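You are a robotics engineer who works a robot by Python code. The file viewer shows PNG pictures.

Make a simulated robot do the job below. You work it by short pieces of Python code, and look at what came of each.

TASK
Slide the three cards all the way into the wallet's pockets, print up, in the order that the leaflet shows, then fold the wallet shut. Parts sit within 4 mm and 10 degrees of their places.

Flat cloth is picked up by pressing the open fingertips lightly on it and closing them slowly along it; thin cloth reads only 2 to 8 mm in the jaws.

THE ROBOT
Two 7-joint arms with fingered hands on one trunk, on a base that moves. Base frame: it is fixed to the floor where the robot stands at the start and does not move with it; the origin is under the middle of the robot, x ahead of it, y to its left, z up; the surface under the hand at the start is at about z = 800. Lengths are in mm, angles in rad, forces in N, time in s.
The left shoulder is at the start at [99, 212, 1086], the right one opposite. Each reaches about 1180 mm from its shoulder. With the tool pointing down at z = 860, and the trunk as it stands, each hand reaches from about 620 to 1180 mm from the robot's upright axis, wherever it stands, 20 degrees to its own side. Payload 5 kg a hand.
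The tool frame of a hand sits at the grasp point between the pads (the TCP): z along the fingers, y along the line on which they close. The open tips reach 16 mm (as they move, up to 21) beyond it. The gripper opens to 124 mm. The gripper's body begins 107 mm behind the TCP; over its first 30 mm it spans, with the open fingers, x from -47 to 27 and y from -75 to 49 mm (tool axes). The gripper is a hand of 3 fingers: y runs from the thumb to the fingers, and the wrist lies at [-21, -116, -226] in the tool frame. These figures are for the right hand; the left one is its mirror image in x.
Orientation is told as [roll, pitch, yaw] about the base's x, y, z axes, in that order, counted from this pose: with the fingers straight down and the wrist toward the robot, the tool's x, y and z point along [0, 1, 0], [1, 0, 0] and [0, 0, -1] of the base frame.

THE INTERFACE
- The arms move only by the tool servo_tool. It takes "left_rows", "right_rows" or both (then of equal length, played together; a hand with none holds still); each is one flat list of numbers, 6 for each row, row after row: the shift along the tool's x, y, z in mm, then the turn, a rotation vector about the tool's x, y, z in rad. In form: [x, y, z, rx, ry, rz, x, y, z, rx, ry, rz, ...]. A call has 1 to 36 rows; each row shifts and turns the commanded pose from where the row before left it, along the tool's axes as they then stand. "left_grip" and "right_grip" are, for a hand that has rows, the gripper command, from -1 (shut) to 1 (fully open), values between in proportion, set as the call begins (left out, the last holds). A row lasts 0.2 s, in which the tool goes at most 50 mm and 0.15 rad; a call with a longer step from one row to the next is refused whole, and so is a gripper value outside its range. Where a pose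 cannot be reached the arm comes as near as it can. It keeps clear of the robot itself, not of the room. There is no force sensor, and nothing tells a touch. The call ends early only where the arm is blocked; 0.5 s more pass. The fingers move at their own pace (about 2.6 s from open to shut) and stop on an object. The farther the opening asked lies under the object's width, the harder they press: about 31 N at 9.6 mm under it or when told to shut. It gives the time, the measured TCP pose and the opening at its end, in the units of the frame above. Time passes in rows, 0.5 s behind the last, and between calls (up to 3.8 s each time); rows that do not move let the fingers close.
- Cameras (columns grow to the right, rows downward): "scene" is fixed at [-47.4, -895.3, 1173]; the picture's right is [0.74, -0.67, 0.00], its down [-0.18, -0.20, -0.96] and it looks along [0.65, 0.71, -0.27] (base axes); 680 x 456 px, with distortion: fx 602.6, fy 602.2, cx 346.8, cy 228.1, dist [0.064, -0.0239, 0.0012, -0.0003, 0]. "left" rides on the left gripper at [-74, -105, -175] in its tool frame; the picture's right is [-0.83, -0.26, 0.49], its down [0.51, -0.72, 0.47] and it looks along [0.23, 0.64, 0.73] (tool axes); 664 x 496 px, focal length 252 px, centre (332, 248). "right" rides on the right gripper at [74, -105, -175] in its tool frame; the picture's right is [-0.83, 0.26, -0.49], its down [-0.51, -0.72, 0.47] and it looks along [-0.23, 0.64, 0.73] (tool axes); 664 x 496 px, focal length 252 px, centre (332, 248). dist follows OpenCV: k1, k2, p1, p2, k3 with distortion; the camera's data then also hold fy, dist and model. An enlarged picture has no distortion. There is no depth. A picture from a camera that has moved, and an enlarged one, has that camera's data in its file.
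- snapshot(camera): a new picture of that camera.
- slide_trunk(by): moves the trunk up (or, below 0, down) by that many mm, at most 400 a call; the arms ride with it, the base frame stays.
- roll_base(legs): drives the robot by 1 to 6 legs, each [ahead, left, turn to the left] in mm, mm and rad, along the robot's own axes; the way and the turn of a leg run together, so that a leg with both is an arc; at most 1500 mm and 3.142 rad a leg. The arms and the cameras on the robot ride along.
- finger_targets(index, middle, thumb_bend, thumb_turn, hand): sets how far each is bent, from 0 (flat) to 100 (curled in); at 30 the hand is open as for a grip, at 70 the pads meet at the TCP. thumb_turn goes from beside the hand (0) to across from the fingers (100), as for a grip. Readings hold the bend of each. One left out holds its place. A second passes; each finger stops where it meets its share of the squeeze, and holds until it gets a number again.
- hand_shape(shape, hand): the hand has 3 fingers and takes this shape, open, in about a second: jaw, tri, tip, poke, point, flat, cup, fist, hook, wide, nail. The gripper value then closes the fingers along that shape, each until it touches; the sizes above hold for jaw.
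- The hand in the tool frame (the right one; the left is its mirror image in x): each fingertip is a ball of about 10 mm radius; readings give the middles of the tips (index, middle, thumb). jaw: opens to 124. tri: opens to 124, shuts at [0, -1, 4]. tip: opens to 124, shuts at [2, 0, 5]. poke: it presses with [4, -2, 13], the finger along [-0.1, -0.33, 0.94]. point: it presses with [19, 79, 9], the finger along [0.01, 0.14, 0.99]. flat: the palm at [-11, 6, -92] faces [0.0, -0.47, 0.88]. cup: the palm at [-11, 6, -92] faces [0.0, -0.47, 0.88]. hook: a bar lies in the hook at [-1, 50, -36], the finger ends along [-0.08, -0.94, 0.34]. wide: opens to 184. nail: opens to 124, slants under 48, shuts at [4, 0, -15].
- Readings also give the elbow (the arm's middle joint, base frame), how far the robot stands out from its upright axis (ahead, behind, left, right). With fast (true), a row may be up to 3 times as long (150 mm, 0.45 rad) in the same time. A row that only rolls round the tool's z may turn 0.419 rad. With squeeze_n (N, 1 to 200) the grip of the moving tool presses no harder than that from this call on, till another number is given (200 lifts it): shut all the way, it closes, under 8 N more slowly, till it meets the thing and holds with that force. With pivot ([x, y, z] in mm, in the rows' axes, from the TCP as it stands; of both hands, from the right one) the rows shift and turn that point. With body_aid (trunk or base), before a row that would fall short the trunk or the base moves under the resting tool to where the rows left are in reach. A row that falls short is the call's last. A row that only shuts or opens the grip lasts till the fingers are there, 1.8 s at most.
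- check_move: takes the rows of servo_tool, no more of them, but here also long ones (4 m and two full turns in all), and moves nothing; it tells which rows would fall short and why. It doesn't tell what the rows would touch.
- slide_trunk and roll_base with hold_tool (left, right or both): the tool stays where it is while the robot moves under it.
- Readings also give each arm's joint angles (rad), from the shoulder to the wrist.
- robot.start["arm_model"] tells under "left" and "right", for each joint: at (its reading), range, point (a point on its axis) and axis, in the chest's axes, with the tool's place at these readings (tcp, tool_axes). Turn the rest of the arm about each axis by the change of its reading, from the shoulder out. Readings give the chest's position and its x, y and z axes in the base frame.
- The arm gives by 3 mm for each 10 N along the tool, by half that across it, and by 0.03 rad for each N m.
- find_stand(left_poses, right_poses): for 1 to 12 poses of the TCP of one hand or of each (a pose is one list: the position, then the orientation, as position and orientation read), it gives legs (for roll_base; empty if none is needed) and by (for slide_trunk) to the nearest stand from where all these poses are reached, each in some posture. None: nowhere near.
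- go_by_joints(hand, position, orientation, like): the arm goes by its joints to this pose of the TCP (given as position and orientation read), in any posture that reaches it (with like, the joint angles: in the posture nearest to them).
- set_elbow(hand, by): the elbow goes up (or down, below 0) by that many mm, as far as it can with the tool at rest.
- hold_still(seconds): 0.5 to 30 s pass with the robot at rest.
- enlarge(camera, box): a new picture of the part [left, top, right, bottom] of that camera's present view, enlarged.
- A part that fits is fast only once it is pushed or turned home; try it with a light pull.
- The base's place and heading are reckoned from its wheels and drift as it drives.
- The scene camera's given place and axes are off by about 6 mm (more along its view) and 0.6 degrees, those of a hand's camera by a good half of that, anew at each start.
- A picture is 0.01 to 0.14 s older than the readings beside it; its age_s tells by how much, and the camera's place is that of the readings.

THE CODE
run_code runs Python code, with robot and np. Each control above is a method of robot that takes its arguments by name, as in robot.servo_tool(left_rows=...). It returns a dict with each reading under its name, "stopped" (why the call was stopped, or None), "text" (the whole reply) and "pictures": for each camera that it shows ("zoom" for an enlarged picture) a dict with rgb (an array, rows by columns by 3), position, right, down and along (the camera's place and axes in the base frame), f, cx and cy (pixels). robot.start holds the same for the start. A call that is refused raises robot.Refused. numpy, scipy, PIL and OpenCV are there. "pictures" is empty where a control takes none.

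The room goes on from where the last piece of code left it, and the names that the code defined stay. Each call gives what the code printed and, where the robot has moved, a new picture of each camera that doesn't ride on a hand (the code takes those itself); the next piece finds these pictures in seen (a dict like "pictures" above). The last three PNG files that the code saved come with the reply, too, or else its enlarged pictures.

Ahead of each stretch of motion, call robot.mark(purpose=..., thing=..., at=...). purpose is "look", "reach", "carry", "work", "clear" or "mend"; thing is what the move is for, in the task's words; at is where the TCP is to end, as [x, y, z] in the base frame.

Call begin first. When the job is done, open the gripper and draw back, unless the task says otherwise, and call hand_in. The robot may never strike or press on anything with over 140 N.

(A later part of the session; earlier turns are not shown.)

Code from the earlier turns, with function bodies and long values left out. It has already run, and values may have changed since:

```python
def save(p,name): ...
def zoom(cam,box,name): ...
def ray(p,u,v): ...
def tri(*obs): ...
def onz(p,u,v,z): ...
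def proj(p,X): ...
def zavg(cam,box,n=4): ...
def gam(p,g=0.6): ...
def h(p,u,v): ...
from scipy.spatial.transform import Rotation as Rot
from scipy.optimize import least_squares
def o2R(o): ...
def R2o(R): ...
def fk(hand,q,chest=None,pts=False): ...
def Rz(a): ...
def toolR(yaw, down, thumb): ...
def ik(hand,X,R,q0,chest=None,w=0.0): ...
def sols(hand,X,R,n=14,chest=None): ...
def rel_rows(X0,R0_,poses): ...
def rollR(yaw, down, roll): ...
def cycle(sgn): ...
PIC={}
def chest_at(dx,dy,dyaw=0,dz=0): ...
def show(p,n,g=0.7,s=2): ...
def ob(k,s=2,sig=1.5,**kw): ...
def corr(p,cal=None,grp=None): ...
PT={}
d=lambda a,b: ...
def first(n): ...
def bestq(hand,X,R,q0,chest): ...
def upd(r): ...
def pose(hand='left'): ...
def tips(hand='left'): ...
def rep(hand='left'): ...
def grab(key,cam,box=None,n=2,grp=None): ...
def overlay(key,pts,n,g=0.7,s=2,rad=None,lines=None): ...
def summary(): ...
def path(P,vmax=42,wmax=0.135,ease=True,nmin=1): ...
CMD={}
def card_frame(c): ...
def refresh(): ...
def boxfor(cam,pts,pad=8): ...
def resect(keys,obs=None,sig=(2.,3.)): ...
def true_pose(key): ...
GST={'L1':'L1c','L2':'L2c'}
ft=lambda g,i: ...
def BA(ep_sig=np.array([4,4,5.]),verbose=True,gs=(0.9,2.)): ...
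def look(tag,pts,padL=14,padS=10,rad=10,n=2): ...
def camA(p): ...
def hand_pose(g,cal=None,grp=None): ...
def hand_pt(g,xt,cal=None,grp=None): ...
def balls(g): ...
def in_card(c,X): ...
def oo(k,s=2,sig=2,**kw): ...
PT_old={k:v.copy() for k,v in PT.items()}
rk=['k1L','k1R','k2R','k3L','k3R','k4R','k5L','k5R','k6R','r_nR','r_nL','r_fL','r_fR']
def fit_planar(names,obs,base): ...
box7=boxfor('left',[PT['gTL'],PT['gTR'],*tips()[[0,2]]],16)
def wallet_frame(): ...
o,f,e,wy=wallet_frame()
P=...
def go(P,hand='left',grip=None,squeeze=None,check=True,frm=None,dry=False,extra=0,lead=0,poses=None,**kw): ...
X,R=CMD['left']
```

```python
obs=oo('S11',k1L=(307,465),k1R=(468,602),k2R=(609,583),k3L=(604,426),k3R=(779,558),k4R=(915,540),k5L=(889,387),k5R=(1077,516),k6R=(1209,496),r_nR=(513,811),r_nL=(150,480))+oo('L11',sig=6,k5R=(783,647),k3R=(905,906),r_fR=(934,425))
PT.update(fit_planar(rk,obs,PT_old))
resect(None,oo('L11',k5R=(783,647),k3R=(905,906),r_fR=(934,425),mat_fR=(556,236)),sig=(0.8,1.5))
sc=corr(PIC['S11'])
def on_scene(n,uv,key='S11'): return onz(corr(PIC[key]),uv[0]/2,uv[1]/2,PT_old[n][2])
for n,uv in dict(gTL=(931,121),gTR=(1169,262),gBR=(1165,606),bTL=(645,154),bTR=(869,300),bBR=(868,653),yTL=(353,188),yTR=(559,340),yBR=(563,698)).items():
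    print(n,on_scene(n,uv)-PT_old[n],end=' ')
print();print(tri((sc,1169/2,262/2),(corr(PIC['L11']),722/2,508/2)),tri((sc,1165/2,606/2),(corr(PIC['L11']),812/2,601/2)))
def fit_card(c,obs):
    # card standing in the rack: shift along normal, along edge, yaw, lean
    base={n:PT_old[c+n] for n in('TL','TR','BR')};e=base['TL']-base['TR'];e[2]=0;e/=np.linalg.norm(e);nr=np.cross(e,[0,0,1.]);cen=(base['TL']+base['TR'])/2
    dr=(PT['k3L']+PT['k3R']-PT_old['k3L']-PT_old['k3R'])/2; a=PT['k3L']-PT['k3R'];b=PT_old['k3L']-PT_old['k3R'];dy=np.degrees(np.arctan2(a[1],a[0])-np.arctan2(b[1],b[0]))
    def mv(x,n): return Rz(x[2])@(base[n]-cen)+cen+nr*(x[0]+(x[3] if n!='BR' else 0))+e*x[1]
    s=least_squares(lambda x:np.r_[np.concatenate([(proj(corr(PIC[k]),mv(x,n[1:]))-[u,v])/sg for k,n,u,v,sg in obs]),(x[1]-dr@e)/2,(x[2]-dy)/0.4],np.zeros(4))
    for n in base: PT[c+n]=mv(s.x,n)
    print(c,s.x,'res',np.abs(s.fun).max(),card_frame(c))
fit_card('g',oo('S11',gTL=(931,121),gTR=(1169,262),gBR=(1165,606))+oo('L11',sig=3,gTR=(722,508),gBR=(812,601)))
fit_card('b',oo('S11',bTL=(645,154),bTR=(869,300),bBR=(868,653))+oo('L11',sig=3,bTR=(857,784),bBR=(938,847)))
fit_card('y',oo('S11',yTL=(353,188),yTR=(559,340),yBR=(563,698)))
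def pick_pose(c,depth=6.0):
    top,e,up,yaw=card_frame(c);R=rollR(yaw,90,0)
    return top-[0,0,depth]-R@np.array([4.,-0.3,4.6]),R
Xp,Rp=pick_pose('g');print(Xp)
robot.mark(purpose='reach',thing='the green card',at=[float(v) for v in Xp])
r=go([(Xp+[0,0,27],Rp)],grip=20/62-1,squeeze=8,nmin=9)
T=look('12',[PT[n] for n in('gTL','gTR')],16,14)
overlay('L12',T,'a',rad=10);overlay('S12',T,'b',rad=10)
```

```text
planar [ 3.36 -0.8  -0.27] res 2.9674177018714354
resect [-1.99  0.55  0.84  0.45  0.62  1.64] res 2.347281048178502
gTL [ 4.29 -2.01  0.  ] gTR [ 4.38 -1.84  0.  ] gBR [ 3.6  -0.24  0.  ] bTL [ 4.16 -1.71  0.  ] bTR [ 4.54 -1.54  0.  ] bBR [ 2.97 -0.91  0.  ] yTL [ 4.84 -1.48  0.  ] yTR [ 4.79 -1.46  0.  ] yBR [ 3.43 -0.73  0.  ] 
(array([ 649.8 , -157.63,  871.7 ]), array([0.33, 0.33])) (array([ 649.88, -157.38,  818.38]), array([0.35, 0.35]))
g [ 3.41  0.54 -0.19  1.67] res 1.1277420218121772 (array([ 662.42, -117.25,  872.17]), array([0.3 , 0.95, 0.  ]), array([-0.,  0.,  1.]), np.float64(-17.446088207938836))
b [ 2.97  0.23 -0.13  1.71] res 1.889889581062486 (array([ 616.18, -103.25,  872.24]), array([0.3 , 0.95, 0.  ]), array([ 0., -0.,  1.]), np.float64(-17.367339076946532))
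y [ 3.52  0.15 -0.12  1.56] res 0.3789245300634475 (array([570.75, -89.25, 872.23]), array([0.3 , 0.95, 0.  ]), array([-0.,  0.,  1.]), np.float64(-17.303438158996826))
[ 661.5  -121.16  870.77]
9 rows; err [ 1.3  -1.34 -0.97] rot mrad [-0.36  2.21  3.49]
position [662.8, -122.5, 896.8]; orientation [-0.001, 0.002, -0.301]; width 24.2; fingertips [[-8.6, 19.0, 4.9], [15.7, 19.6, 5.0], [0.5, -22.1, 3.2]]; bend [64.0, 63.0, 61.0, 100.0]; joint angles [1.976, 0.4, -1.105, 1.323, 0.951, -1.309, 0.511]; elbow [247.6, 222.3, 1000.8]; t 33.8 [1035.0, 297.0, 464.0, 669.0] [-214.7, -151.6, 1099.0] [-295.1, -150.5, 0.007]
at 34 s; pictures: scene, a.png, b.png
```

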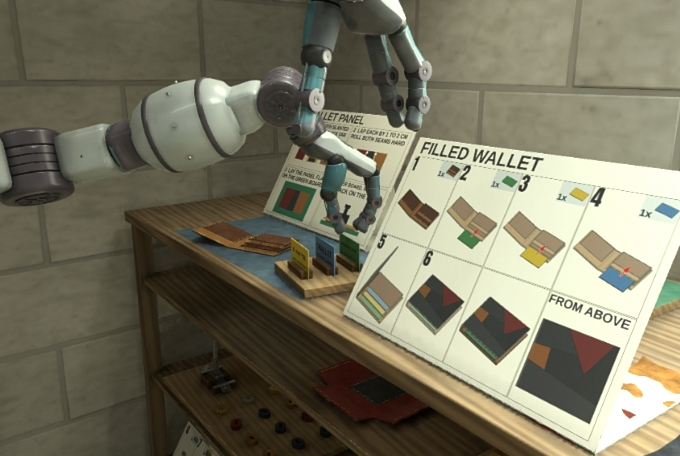

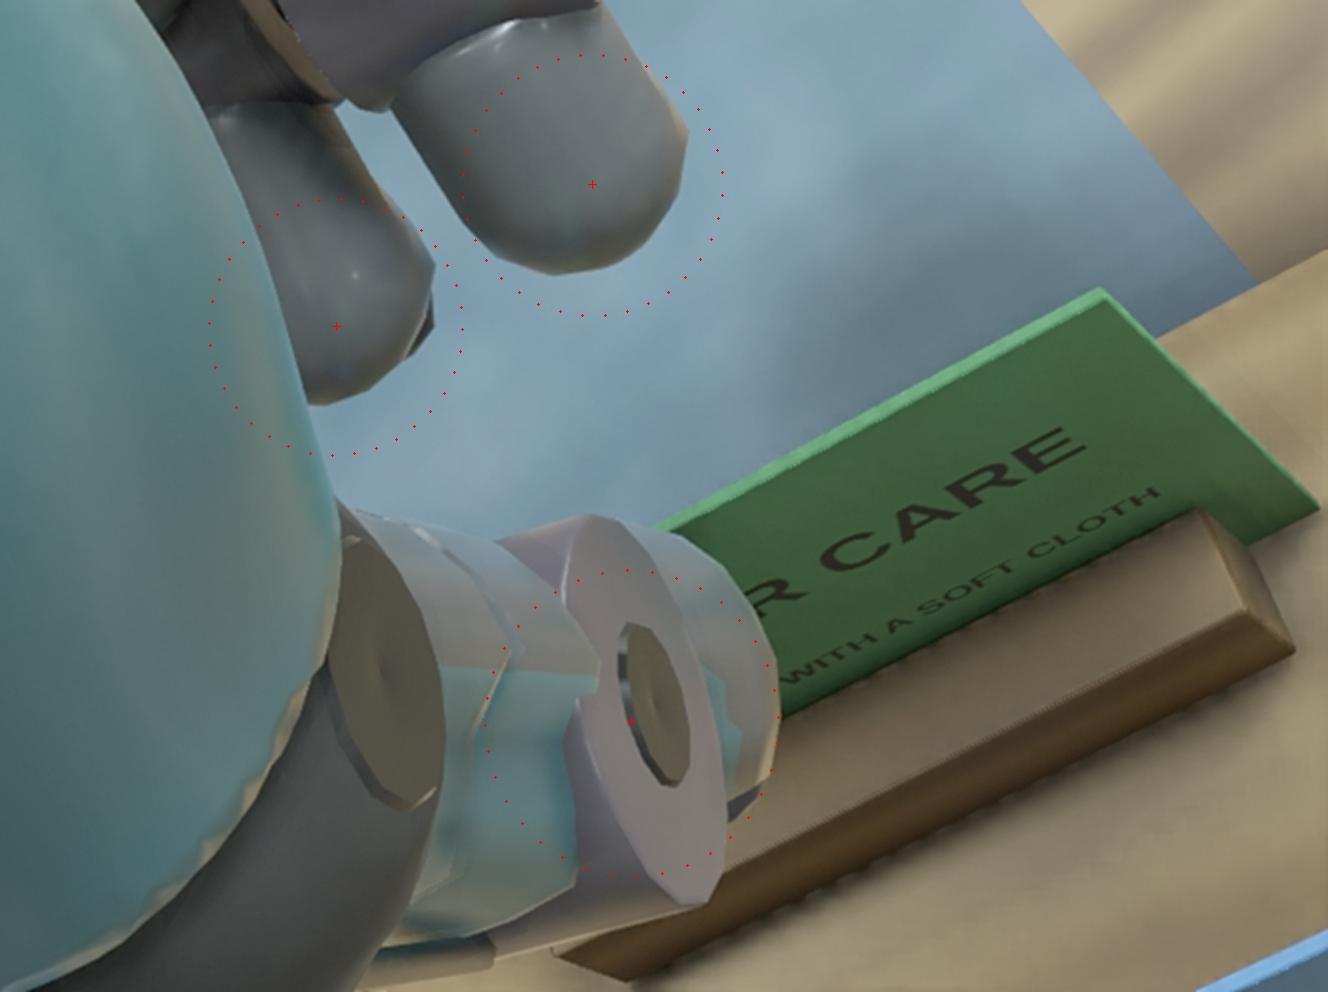

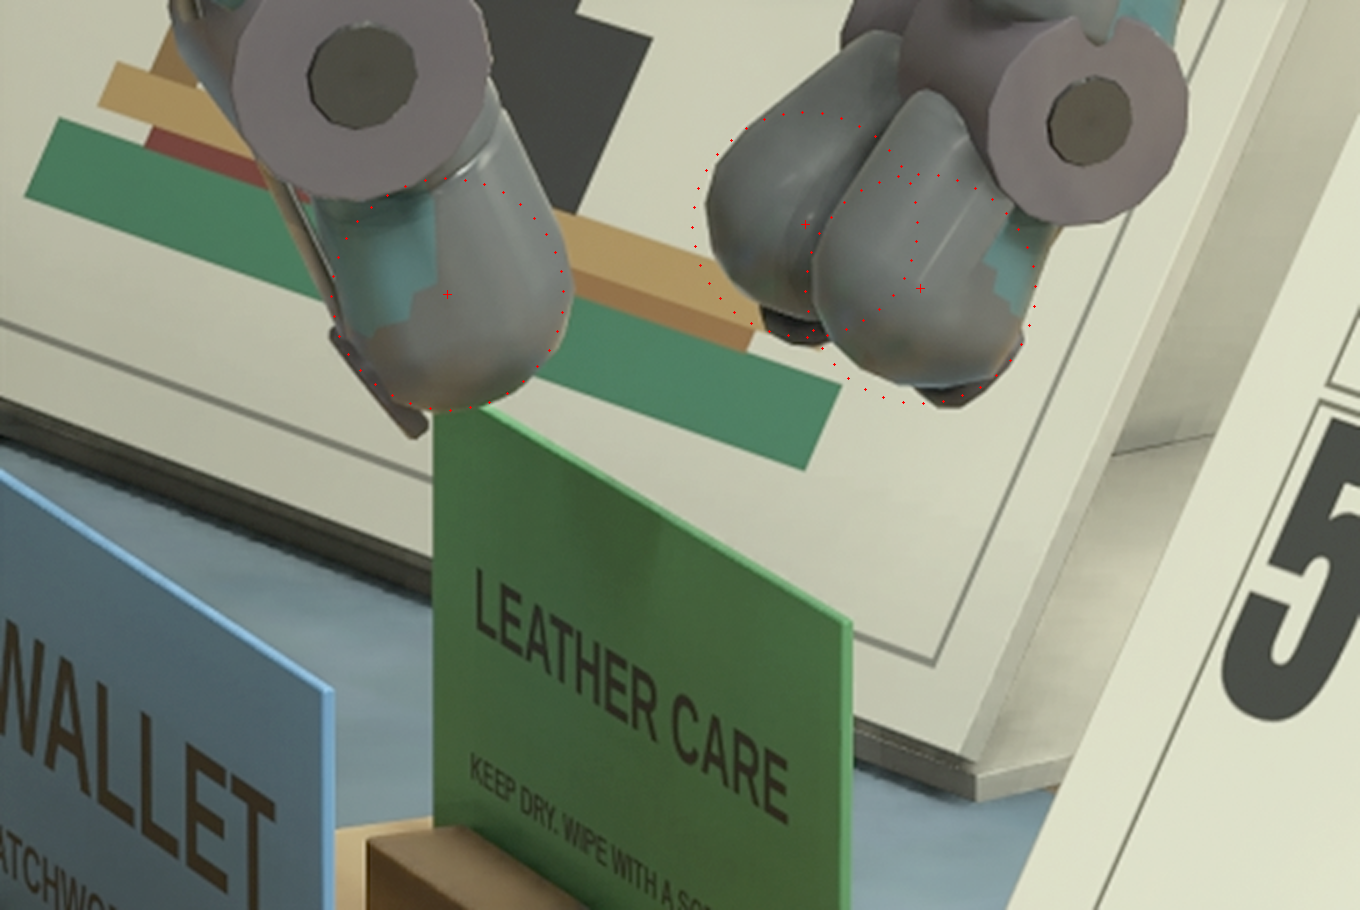

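```python
resect(None,oo('L12',gTR=(1103,291),gBR=(1320,508),k5R=(1246,607)),sig=(1,1.5))
print(in_card('g',[hand_pt('L12',ft('L12',i)) for i in range(3)]))
Xt,Rt=hand_pose('L12');err=Xt-CMD['left'][0];print(err)
r=go([(Xp-err,Rz(-0.2)@Rp)],vmax=12)
r=upd(robot.servo_tool(left_rows=[0]*6,left_grip=-1,squeeze_n=6));rep()
T=look('13',[PT[n] for n in('gTL','gTR','gBR')],16,14)
overlay('L13',[],'a');overlay('S13',T,'b',rad=9.5)
```

```text
resect [-1.78  0.84 -1.24 -0.35  0.42  0.26] res 2.177340040054702
[[ 20.37 -12.97  20.05]
 [ 20.9   11.33  19.91]
 [-20.75  -3.99  21.74]]
[ 0.86 -0.71 -0.66]
4 rows; err [ 1.25 -0.16  0.37] rot mrad [-1.3   2.51 -3.02]
position [661.9, -120.6, 871.8]; orientation [-0.002, 0.002, -0.311]; width 18.4; fingertips [[-8.5, 18.1, 5.0], [15.7, 19.6, 5.0], [0.0, -20.7, 4.1]]; bend [64.0, 63.0, 64.0, 100.0]; joint angles [1.953, 0.41, -1.126, 1.328, 0.946, -1.272, 0.513]; elbow [241.3, 224.8, 989.0]; t 35.0 [1033.0, 297.0, 468.0, 669.0] [-214.7, -151.6, 1098.9] [-295.1, -150.5, 0.007]
position [661.9, -120.8, 871.7]; orientation [-0.002, 0.002, -0.311]; width 0.6; fingertips [[-9.8, 7.8, 5.2], [16.8, 8.6, 4.9], [-0.1, -9.4, 3.0]]; bend [70.0, 70.0, 69.0, 100.0]; joint angles [1.953, 0.41, -1.126, 1.328, 0.946, -1.272, 0.513]; elbow [241.3, 224.8, 989.0]; t 36.3 [1026.0, 297.0, 468.0, 669.0] [-214.6, -151.6, 1098.9] [-295.1, -150.5, 0.007]
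at 36 s; pictures: scene, a.png, b.png
```

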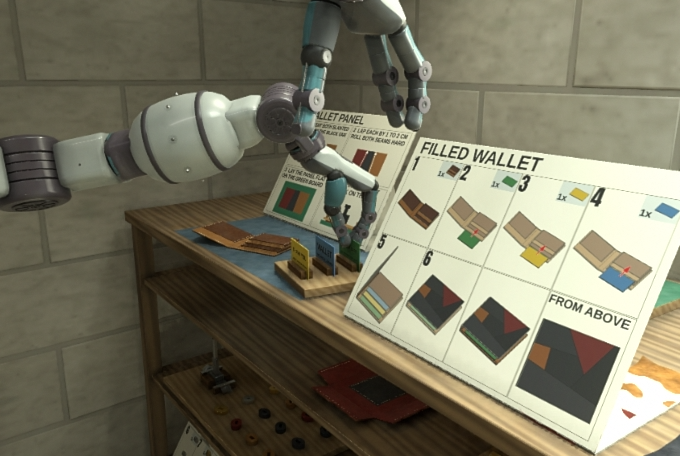

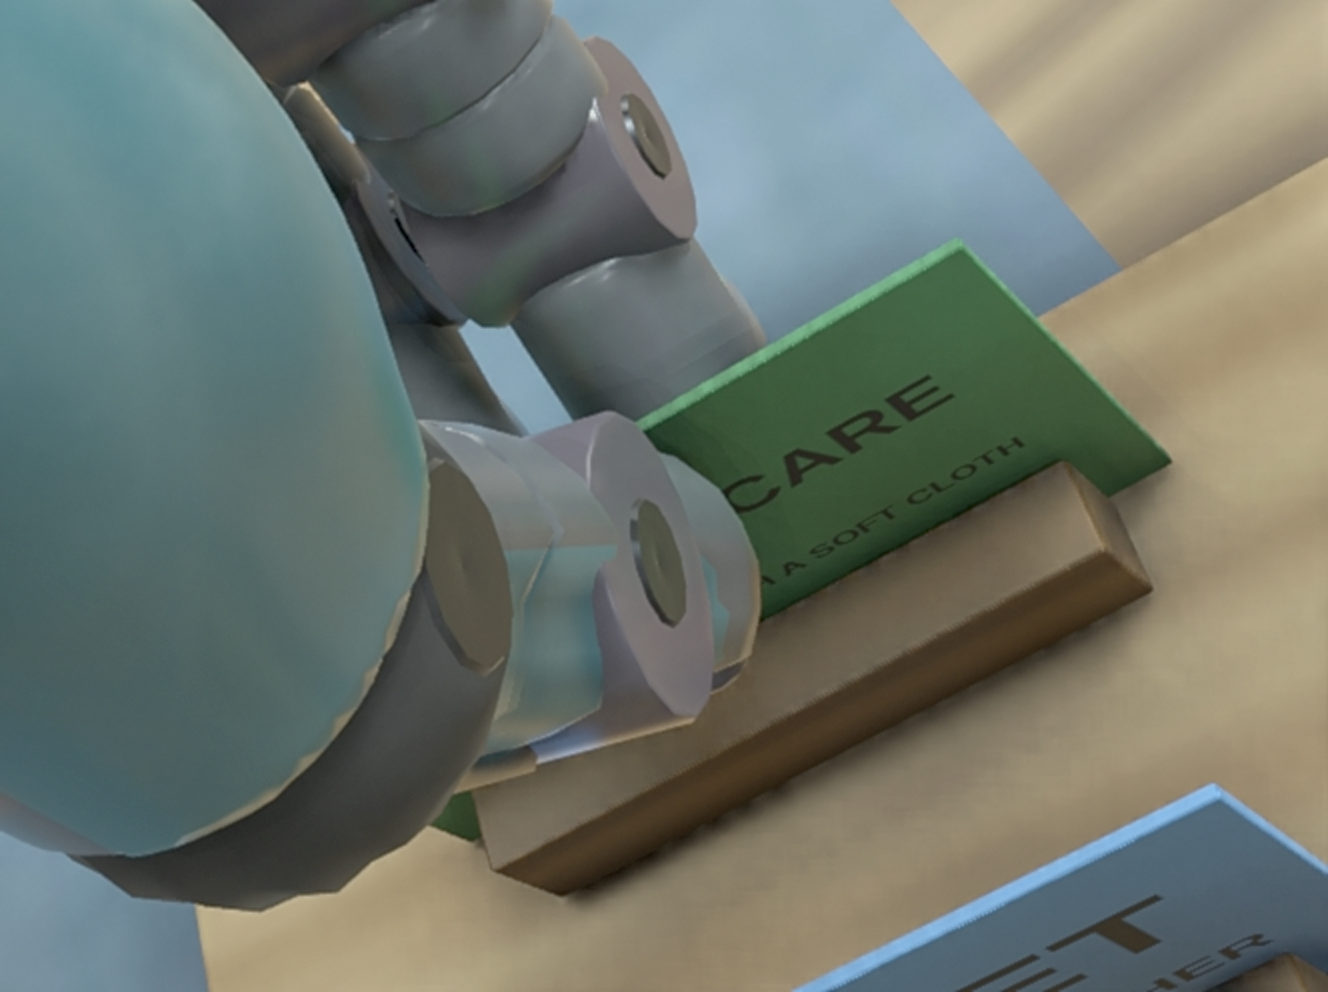

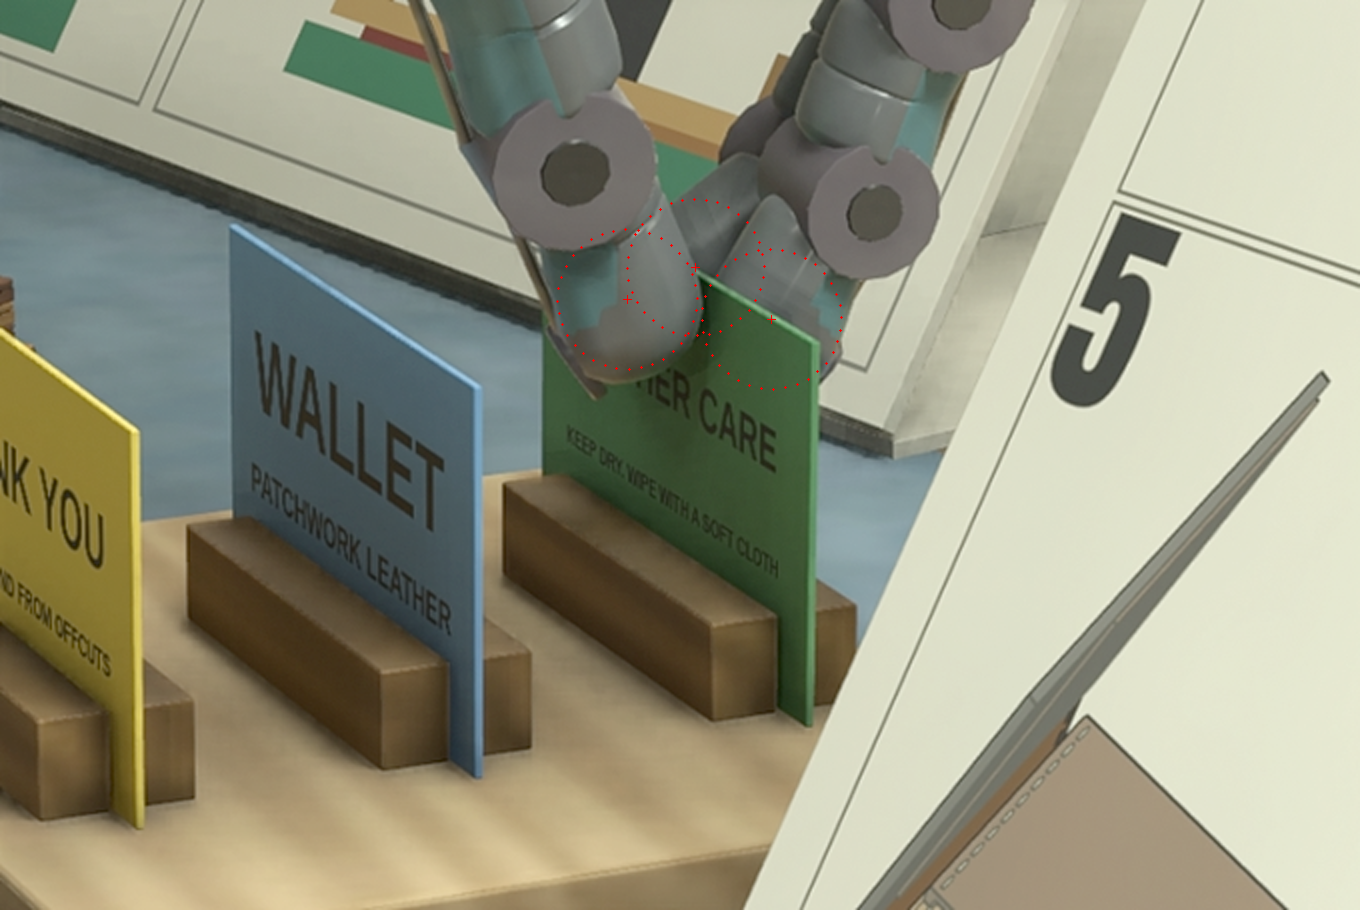

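```python
X,R=CMD['left']
boxh=[300,250,440,370]
grab('L13b','left',boxh,1,grp='L13')
robot.mark(purpose='carry',thing='the green card',at=[590,106,840])
r=go([(X+[0,0,20],R),(X+[0,0,62],R)],vmax=18)
grab('L14','left',boxh,1,grp='L14');GST['L14']='L14'
grab('S14','scene',[310,185,400,260],1,grp='S')
show(PIC['L13b'],'a');show(PIC['L14'],'b');show(PIC['S14'],'c')
```

```text
6 rows; err [ 1.35 -1.56  0.97] rot mrad [-1.3   2.51 -3.02]
position [662.0, -122.0, 934.4]; orientation [-0.002, 0.002, -0.311]; width 1.3; fingertips [[-8.7, 8.2, 3.9], [16.1, 7.4, 3.8], [-0.1, -9.4, 3.0]]; bend [70.0, 70.0, 69.0, 100.0]; joint angles [2.018, 0.393, -1.086, 1.314, 0.979, -1.347, 0.494]; elbow [247.2, 219.2, 1018.7]; t 38.0 [1025.0, 297.0, 461.0, 669.0] [-214.7, -151.6, 1098.9] [-295.2, -150.5, 0.007]
at 38 s; pictures: scene, a.png, b.png, c.png
```

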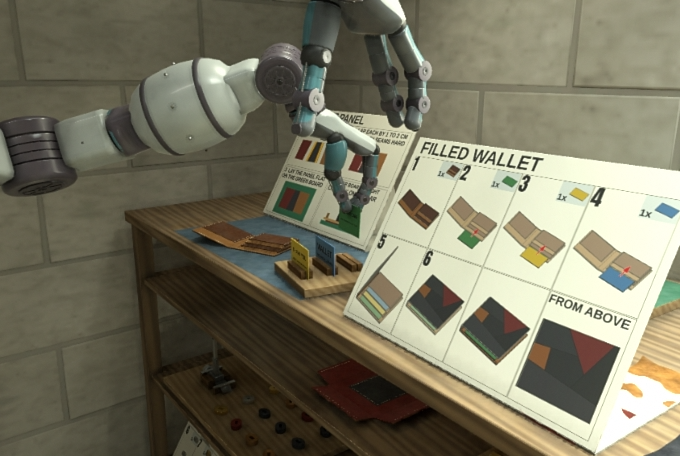

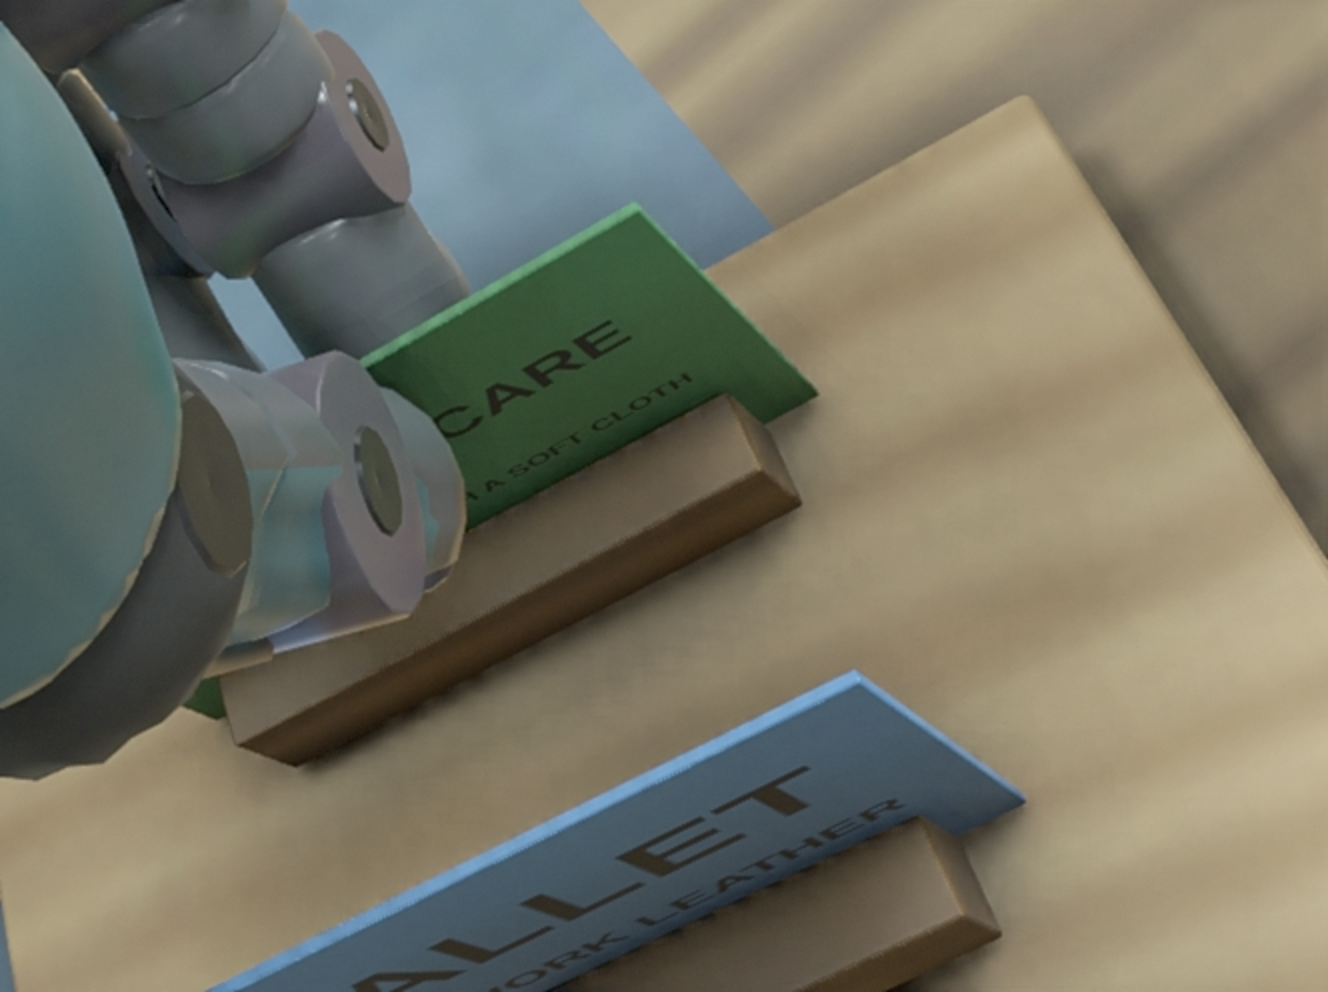

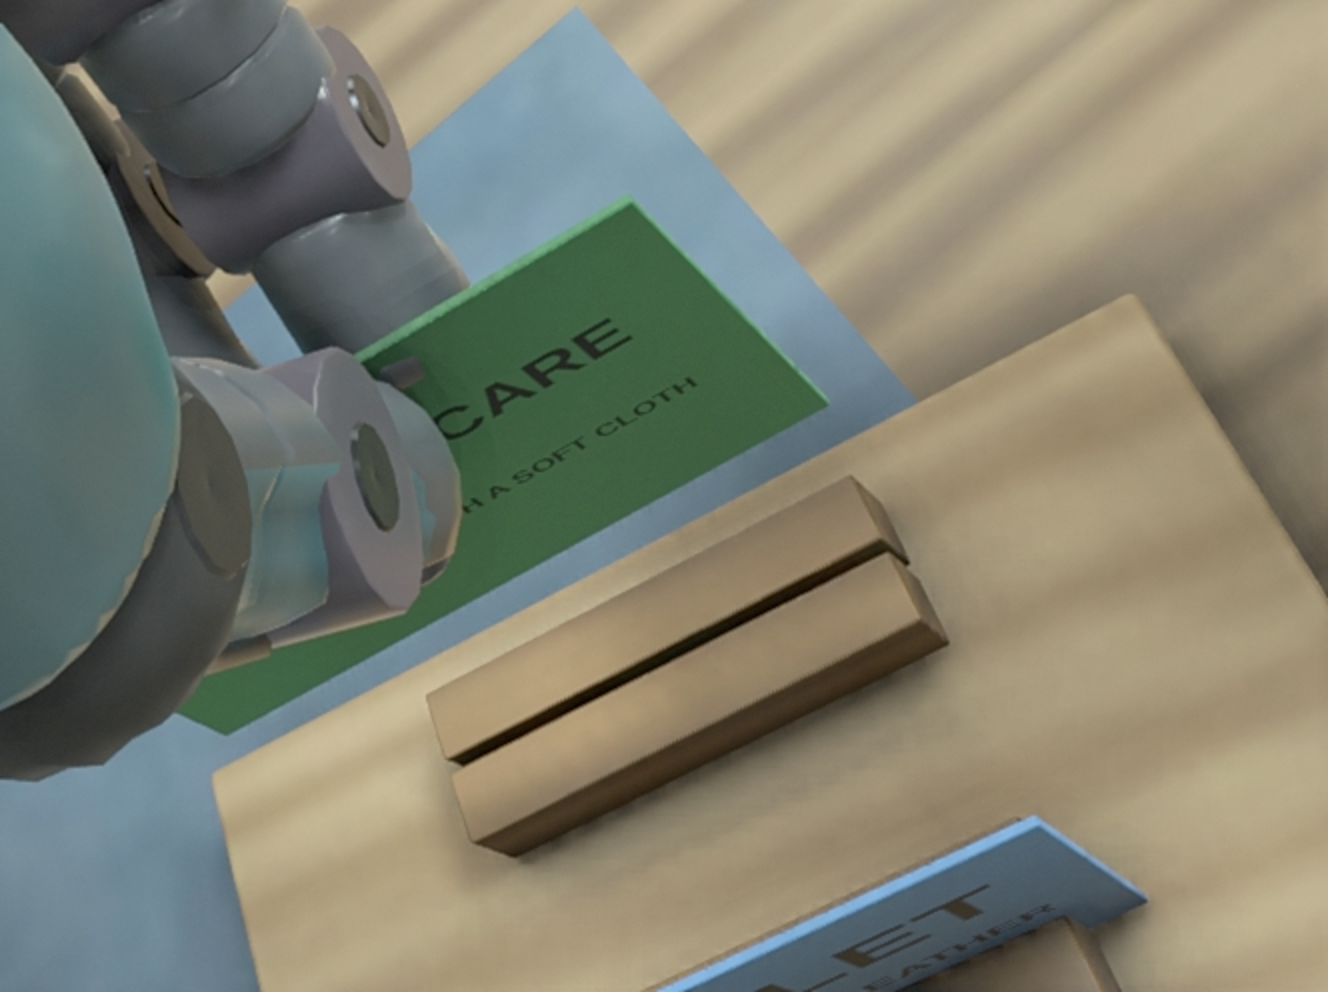

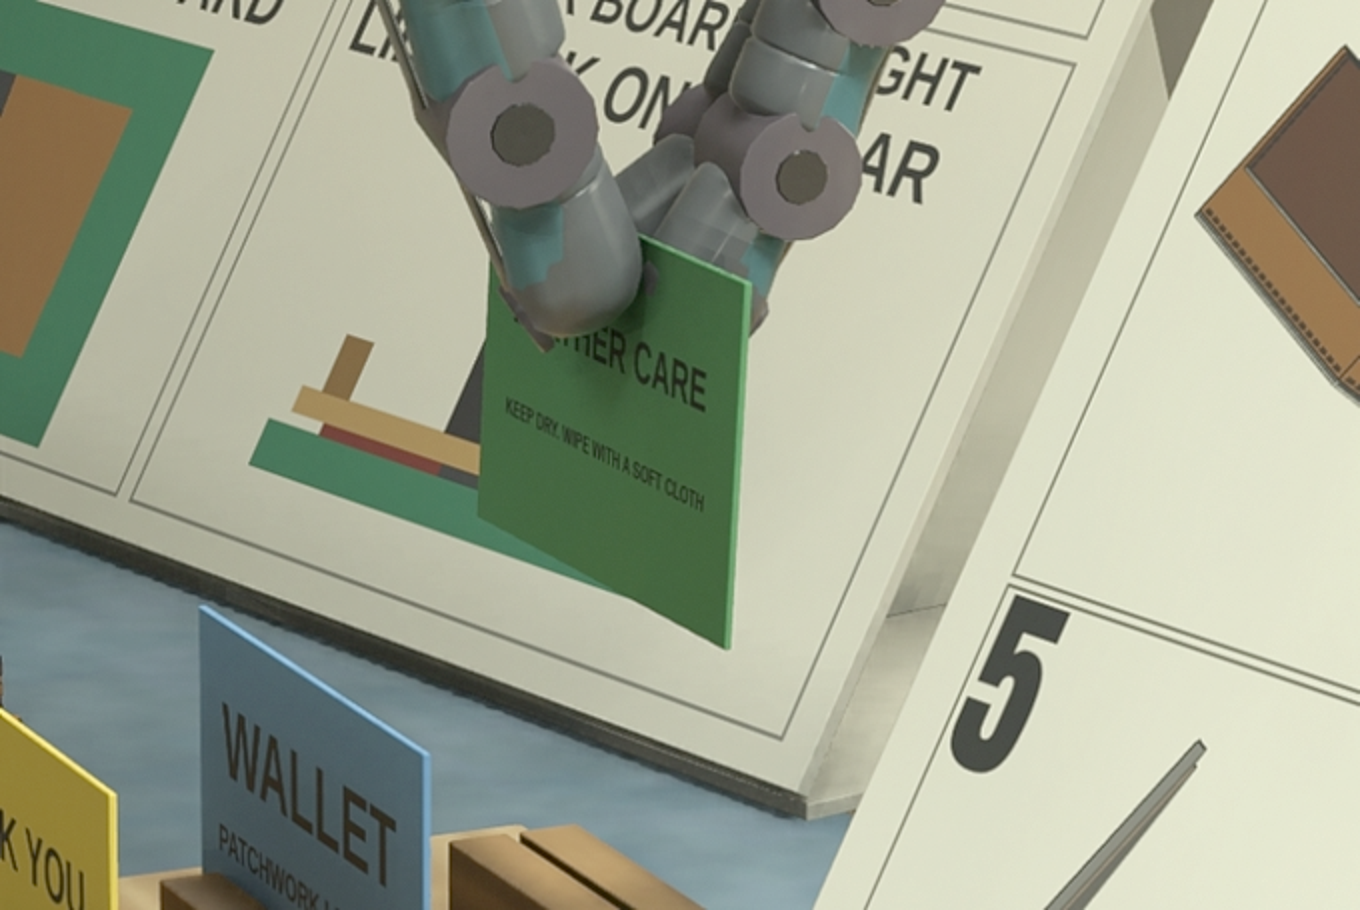

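```python
CW,CH,CT=85.3,53.8,1.25
# card frame: origin middle of the bottom (leading) edge, axes: a = along the card toward its bottom edge, b = toward the end that was right in the rack (left at the wallet), n = print normal
def cpt(name):
    # name: T/B + L/R (as in the rack) + p/m/k (print side, middle, back)
    return np.array([0 if name[0]=='B' else -CH,(-1 if name[1]=='L' else 1)*CW/2,{'p':CT/2,'m':0,'k':-CT/2}[name[2]]])
def fit_cardpose(obs,X0,R0_,sig=(3,0.15)):
    def mk(x): return X0+x[:3],Rot.from_rotvec(x[3:]).as_matrix()@R0_
    def f(x):
        X,R=mk(x);return np.r_[np.concatenate([(proj(corr(PIC[k]),X+R@cpt(n))-[u,v])/s for k,n,u,v,s in obs]),x[:3]/sig[0],x[3:]/sig[1]]
    s=least_squares(f,np.zeros(6));print('card fit res',s.fun[:-6]);return mk(s.x)
CinT=(np.array([4,0,53.]),np.array([[0,0,1.],[-1,0,0],[0,-1,0]]).T)
print(np.linalg.det(CinT[1]))
resect(None,oo('L14',k5R=(929,620),k6R=(852,476),k5L=(471,840),r_fR=(1131,293),r_fL=(213,776),mat_fR=(578,8)),sig=(1,1.5))
Xh,Rh=hand_pose('L14')
Xc,Rc=fit_cardpose(oo('L14',TRm=(631,199),BRp=(829,405),BLp=(228,735))+oo('S14',sig=4,TRm=(749,283),BRm=(728,648),BLp=(478,516)),Xh+Rh@CinT[0],Rh@CinT[1])
CinT=(Rh.T@(Xc-Xh),Rh.T@Rc);print(CinT)
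LEDGE=[802.25,806.07,809.9];MOUTH=[0,12.85,25.8]
def card_at(k,s,z,theta,lat=0):
    # pose of the card whose lower leading edge is s ahead of mouth k and z above its ledge
    o,f,e,wy=wallet_frame();t=np.radians(theta);a=f*np.cos(t)-np.array([0,0,1.])*np.sin(t);n=np.cross(a,e)
    P=o+f*(MOUTH[k]+s)+e*lat;P[2]=LEDGE[k]+z
    return P+n*CT/2,np.array([a,e,n]).T
def hand_for(Xc,Rc):
    R=Rc@CinT[1].T;return Xc-R@CinT[0],R
Xw,Rw=hand_for(*card_at(0,-7,7,52));print(Xw,R2o(Rw),Rw)
def flip(Rend): return [(np.array([645,-45,942.]),rollR(-5,78,-60)),(np.array([612,45,915.]),rollR(7,66,-122))]
robot.mark(purpose='carry',thing='the green card',at=[float(v) for v in Xw])
r=go(flip(Rw)+[(Xw+[-4,-3,14],Rw@Rot.from_rotvec([0,0,0]).as_matrix()),(Xw,Rw)],dry=True)
```

```text
1.0
resect [-1.02  0.11 -1.02  0.28  0.63  0.69] res 2.7298987790642855
card fit res [-0.36  0.17  0.69 -0.21 -0.49  0.16  0.    0.19  0.46  0.44  0.24 -0.12]
(array([ 2.91, -2.77, 51.03]), array([[-0.01, -1.  , -0.02],
       [-0.05,  0.02, -1.  ],
       [ 1.  , -0.01, -0.05]]))
[586.13 109.2  849.79] [-0.    0.61 -2.85] [[ 0.29 -0.78  0.55]
 [-0.96 -0.24  0.17]
 [-0.   -0.58 -0.82]]
22 rows every row is in reach
left fingertips at the last pose, as now bent (base frame): [[580.0, 116.0, 842.0], [588.0, 92.0, 842.0], [596.0, 111.0, 853.0]]
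at 38 s; pictures: scene
```

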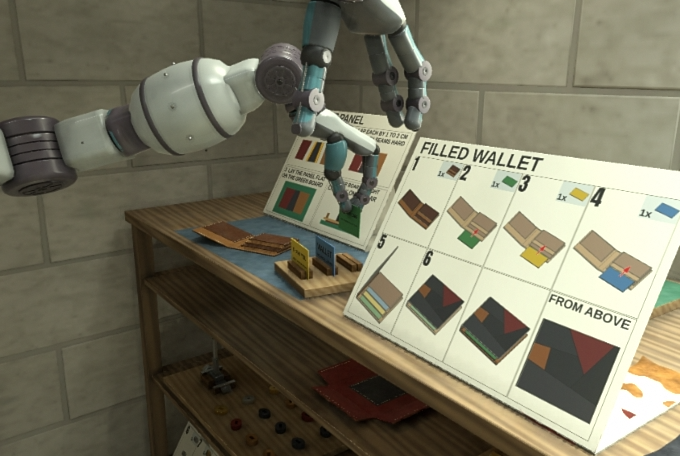

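```python
def clearance(poses):
    out=[]
    for X,R in poses:
        Xc=X+R@CinT[0];Rc=R@CinT[1];pts=np.array([Xc+Rc@np.array([0,b,0]) for b in np.linspace(-43,43,9)])
        out.append((round(pts[:,2].min()),round(pts[:,1].min())))
    return out
P=flip(Rw)+[(Xw+[-4,-3,14],Rw),(Xw,Rw)]
print(clearance(path([CMD['left']]+P)))
r=go(P)
def wallet_look(tag,k=0,n=2,s0=-55,s1=22):
    o,f,e,wy=wallet_frame();o=o+f*MOUTH[k];o[2]=LEDGE[k]
    pts=[o+f*s+e*l for s in(s0,s1) for l in(-56,56)]
    grab('L'+tag,'left',boxfor('left',pts,4),n,grp='L'+tag);GST['L'+tag]='L'+tag
    grab('S'+tag,'scene',boxfor('scene',pts+[pose()[0]+[0,0,12]],3),n,grp='S')
wallet_look('15',s0=-45,s1=40)
show(PIC['L15'],'a');show(PIC['S15'],'b')
```

```text
[(884, -153), (886, -142), (887, -127), (887, -112), (887, -97), (886, -81), (885, -65), (883, -47), (880, -28), (876, -8), (871, 9), (866, 17), (861, 24), (856, 30), (853, 37), (850, 43), (848, 48), (845, 54), (840, 60), (832, 66), (824, 71), (810, 75)]
22 rows; err [ 0.87 -0.7   0.91] rot mrad [-6.08  3.43  1.67]
position [587.0, 108.5, 850.7]; orientation [0.003, 0.608, -2.844]; width 0.0; fingertips [[-8.5, 7.1, 5.3], [16.1, 7.4, 3.8], [-0.1, -9.4, 3.0]]; bend [70.0, 70.0, 71.0, 100.0]; joint angles [2.018, 0.637, -1.237, 1.354, 1.41, -1.777, -2.173]; elbow [196.2, 320.1, 1024.8]; t 43.0 [918.0, 297.0, 561.0, 669.0] [-213.6, -151.5, 1099.6] [-295.1, -150.5, 0.007]
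at 43 s; pictures: scene, a.png, b.png
```

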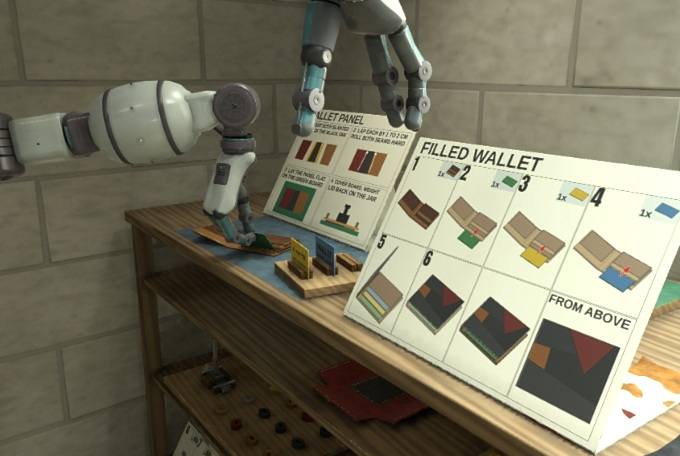

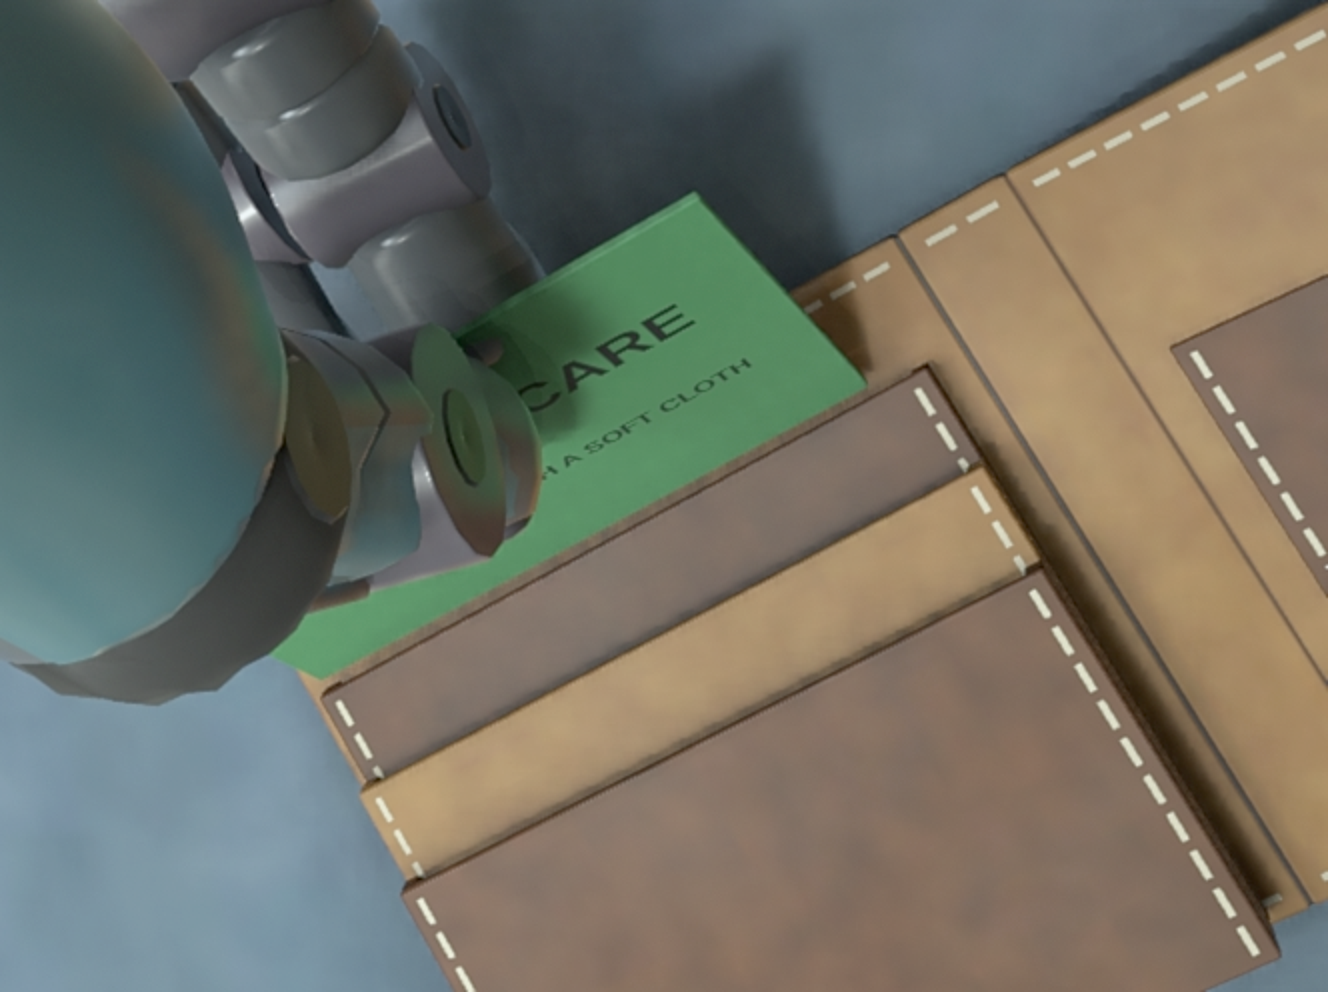

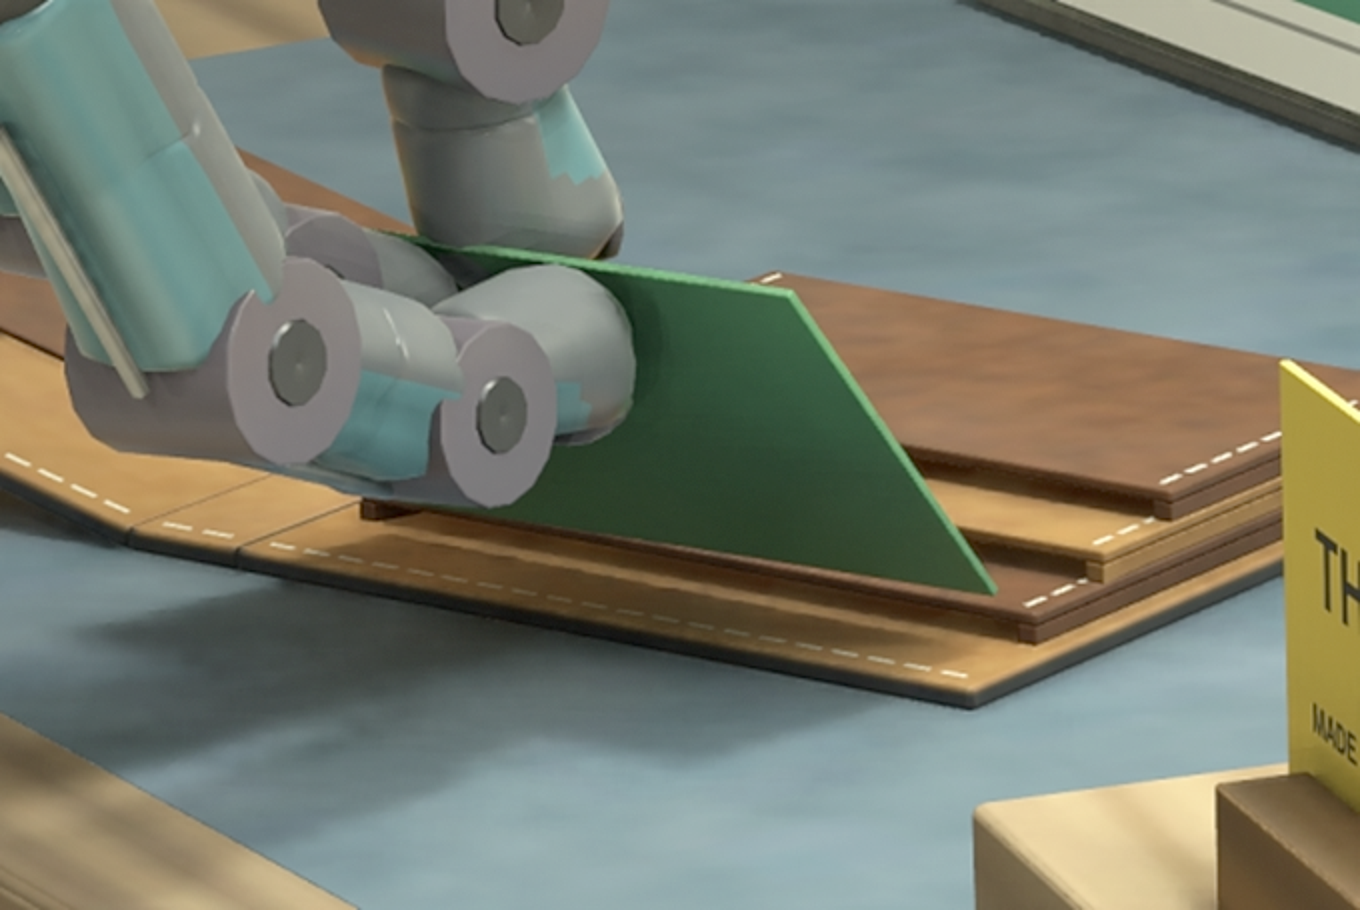

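```python
def in_wallet(X,k=0):
    o,f,e,wy=wallet_frame();X=np.atleast_2d(X);return np.c_[(X-o)@f-MOUTH[k],(X-o)@e,X[:,2]-LEDGE[k]]
resect(None,oo('L15',l_nL=(928,365),l_nR=(322,692),m_nL=(982,465),m_nR=(360,791),t_nL=(1043,567),t_nR=(402,888),t_fL=(1279,955),b_nL=(896,235),s_nL=(1004,174),cp_nR=(1171,348)),sig=(1.5,3))
Xh,Rh=hand_pose('L15');print('true-cmd',Xh-CMD['left'][0])
Xc,Rc=fit_cardpose(oo('L15',TRm=(695,193),BRp=(868,383),BLp=(320,680))+oo('S15',sig=2,TLm=(791,291),BLm=(994,592)),Xh+Rh@CinT[0],Rh@CinT[1])
def card_rep(Xc,Rc,k):
    print('corners (s,lat,z): lead left',in_wallet(Xc+Rc@cpt('BRk'),k),'lead right',in_wallet(Xc+Rc@cpt('BLk'),k),'trail',in_wallet(Xc+Rc@cpt('TRk'),k),in_wallet(Xc+Rc@cpt('TLk'),k),'theta',np.degrees(np.arcsin(-Rc[2,0])))
card_rep(Xc,Rc,0);print(Rh.T@(Xc-Xh),Rh.T@Rc)
Tt=np.array([hand_pt('L15',ft('L15',i)) for i in range(3)]);print(in_wallet(Tt))
overlay('S15',Tt,'a',rad=9.3)
print({n:proj(corr(PIC['S15']),PT[n]).round(1)*2 for n in('l_nR','l_nL','b_nR','t_nR')})
```

```text
resect [ 0.53  2.01 -0.88  2.3   0.41  2.29] res 2.358513726643878
true-cmd [3.46 0.38 0.08]
card fit res [ 0.12  0.01 -0.3   0.09  0.57 -1.3   0.12  0.12  0.77 -0.73]
corners (s,lat,z): lead left [[-3.19 40.52  5.06]] lead right [[ -3.76 -44.75   6.97]] trail [[-36.41  41.69  47.36]] [[-36.98 -43.59  49.26]] theta 51.83411461692491
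[ 4.27 -2.53 51.97] [[ 0.01 -1.   -0.02]
 [-0.06  0.02 -1.  ]
 [ 1.    0.01 -0.06]]
[[-37.34  11.23  39.2 ]
 [-38.82 -13.35  40.29]
 [-25.23   2.66  50.52]]
{'l_nR': array([1036.4,  617.8]), 'l_nL': array([363.4, 491. ]), 'b_nR': array([972.8, 692.6]), 't_nR': array([1170.4,  492.8])}
at 43 s; pictures: a.png
```

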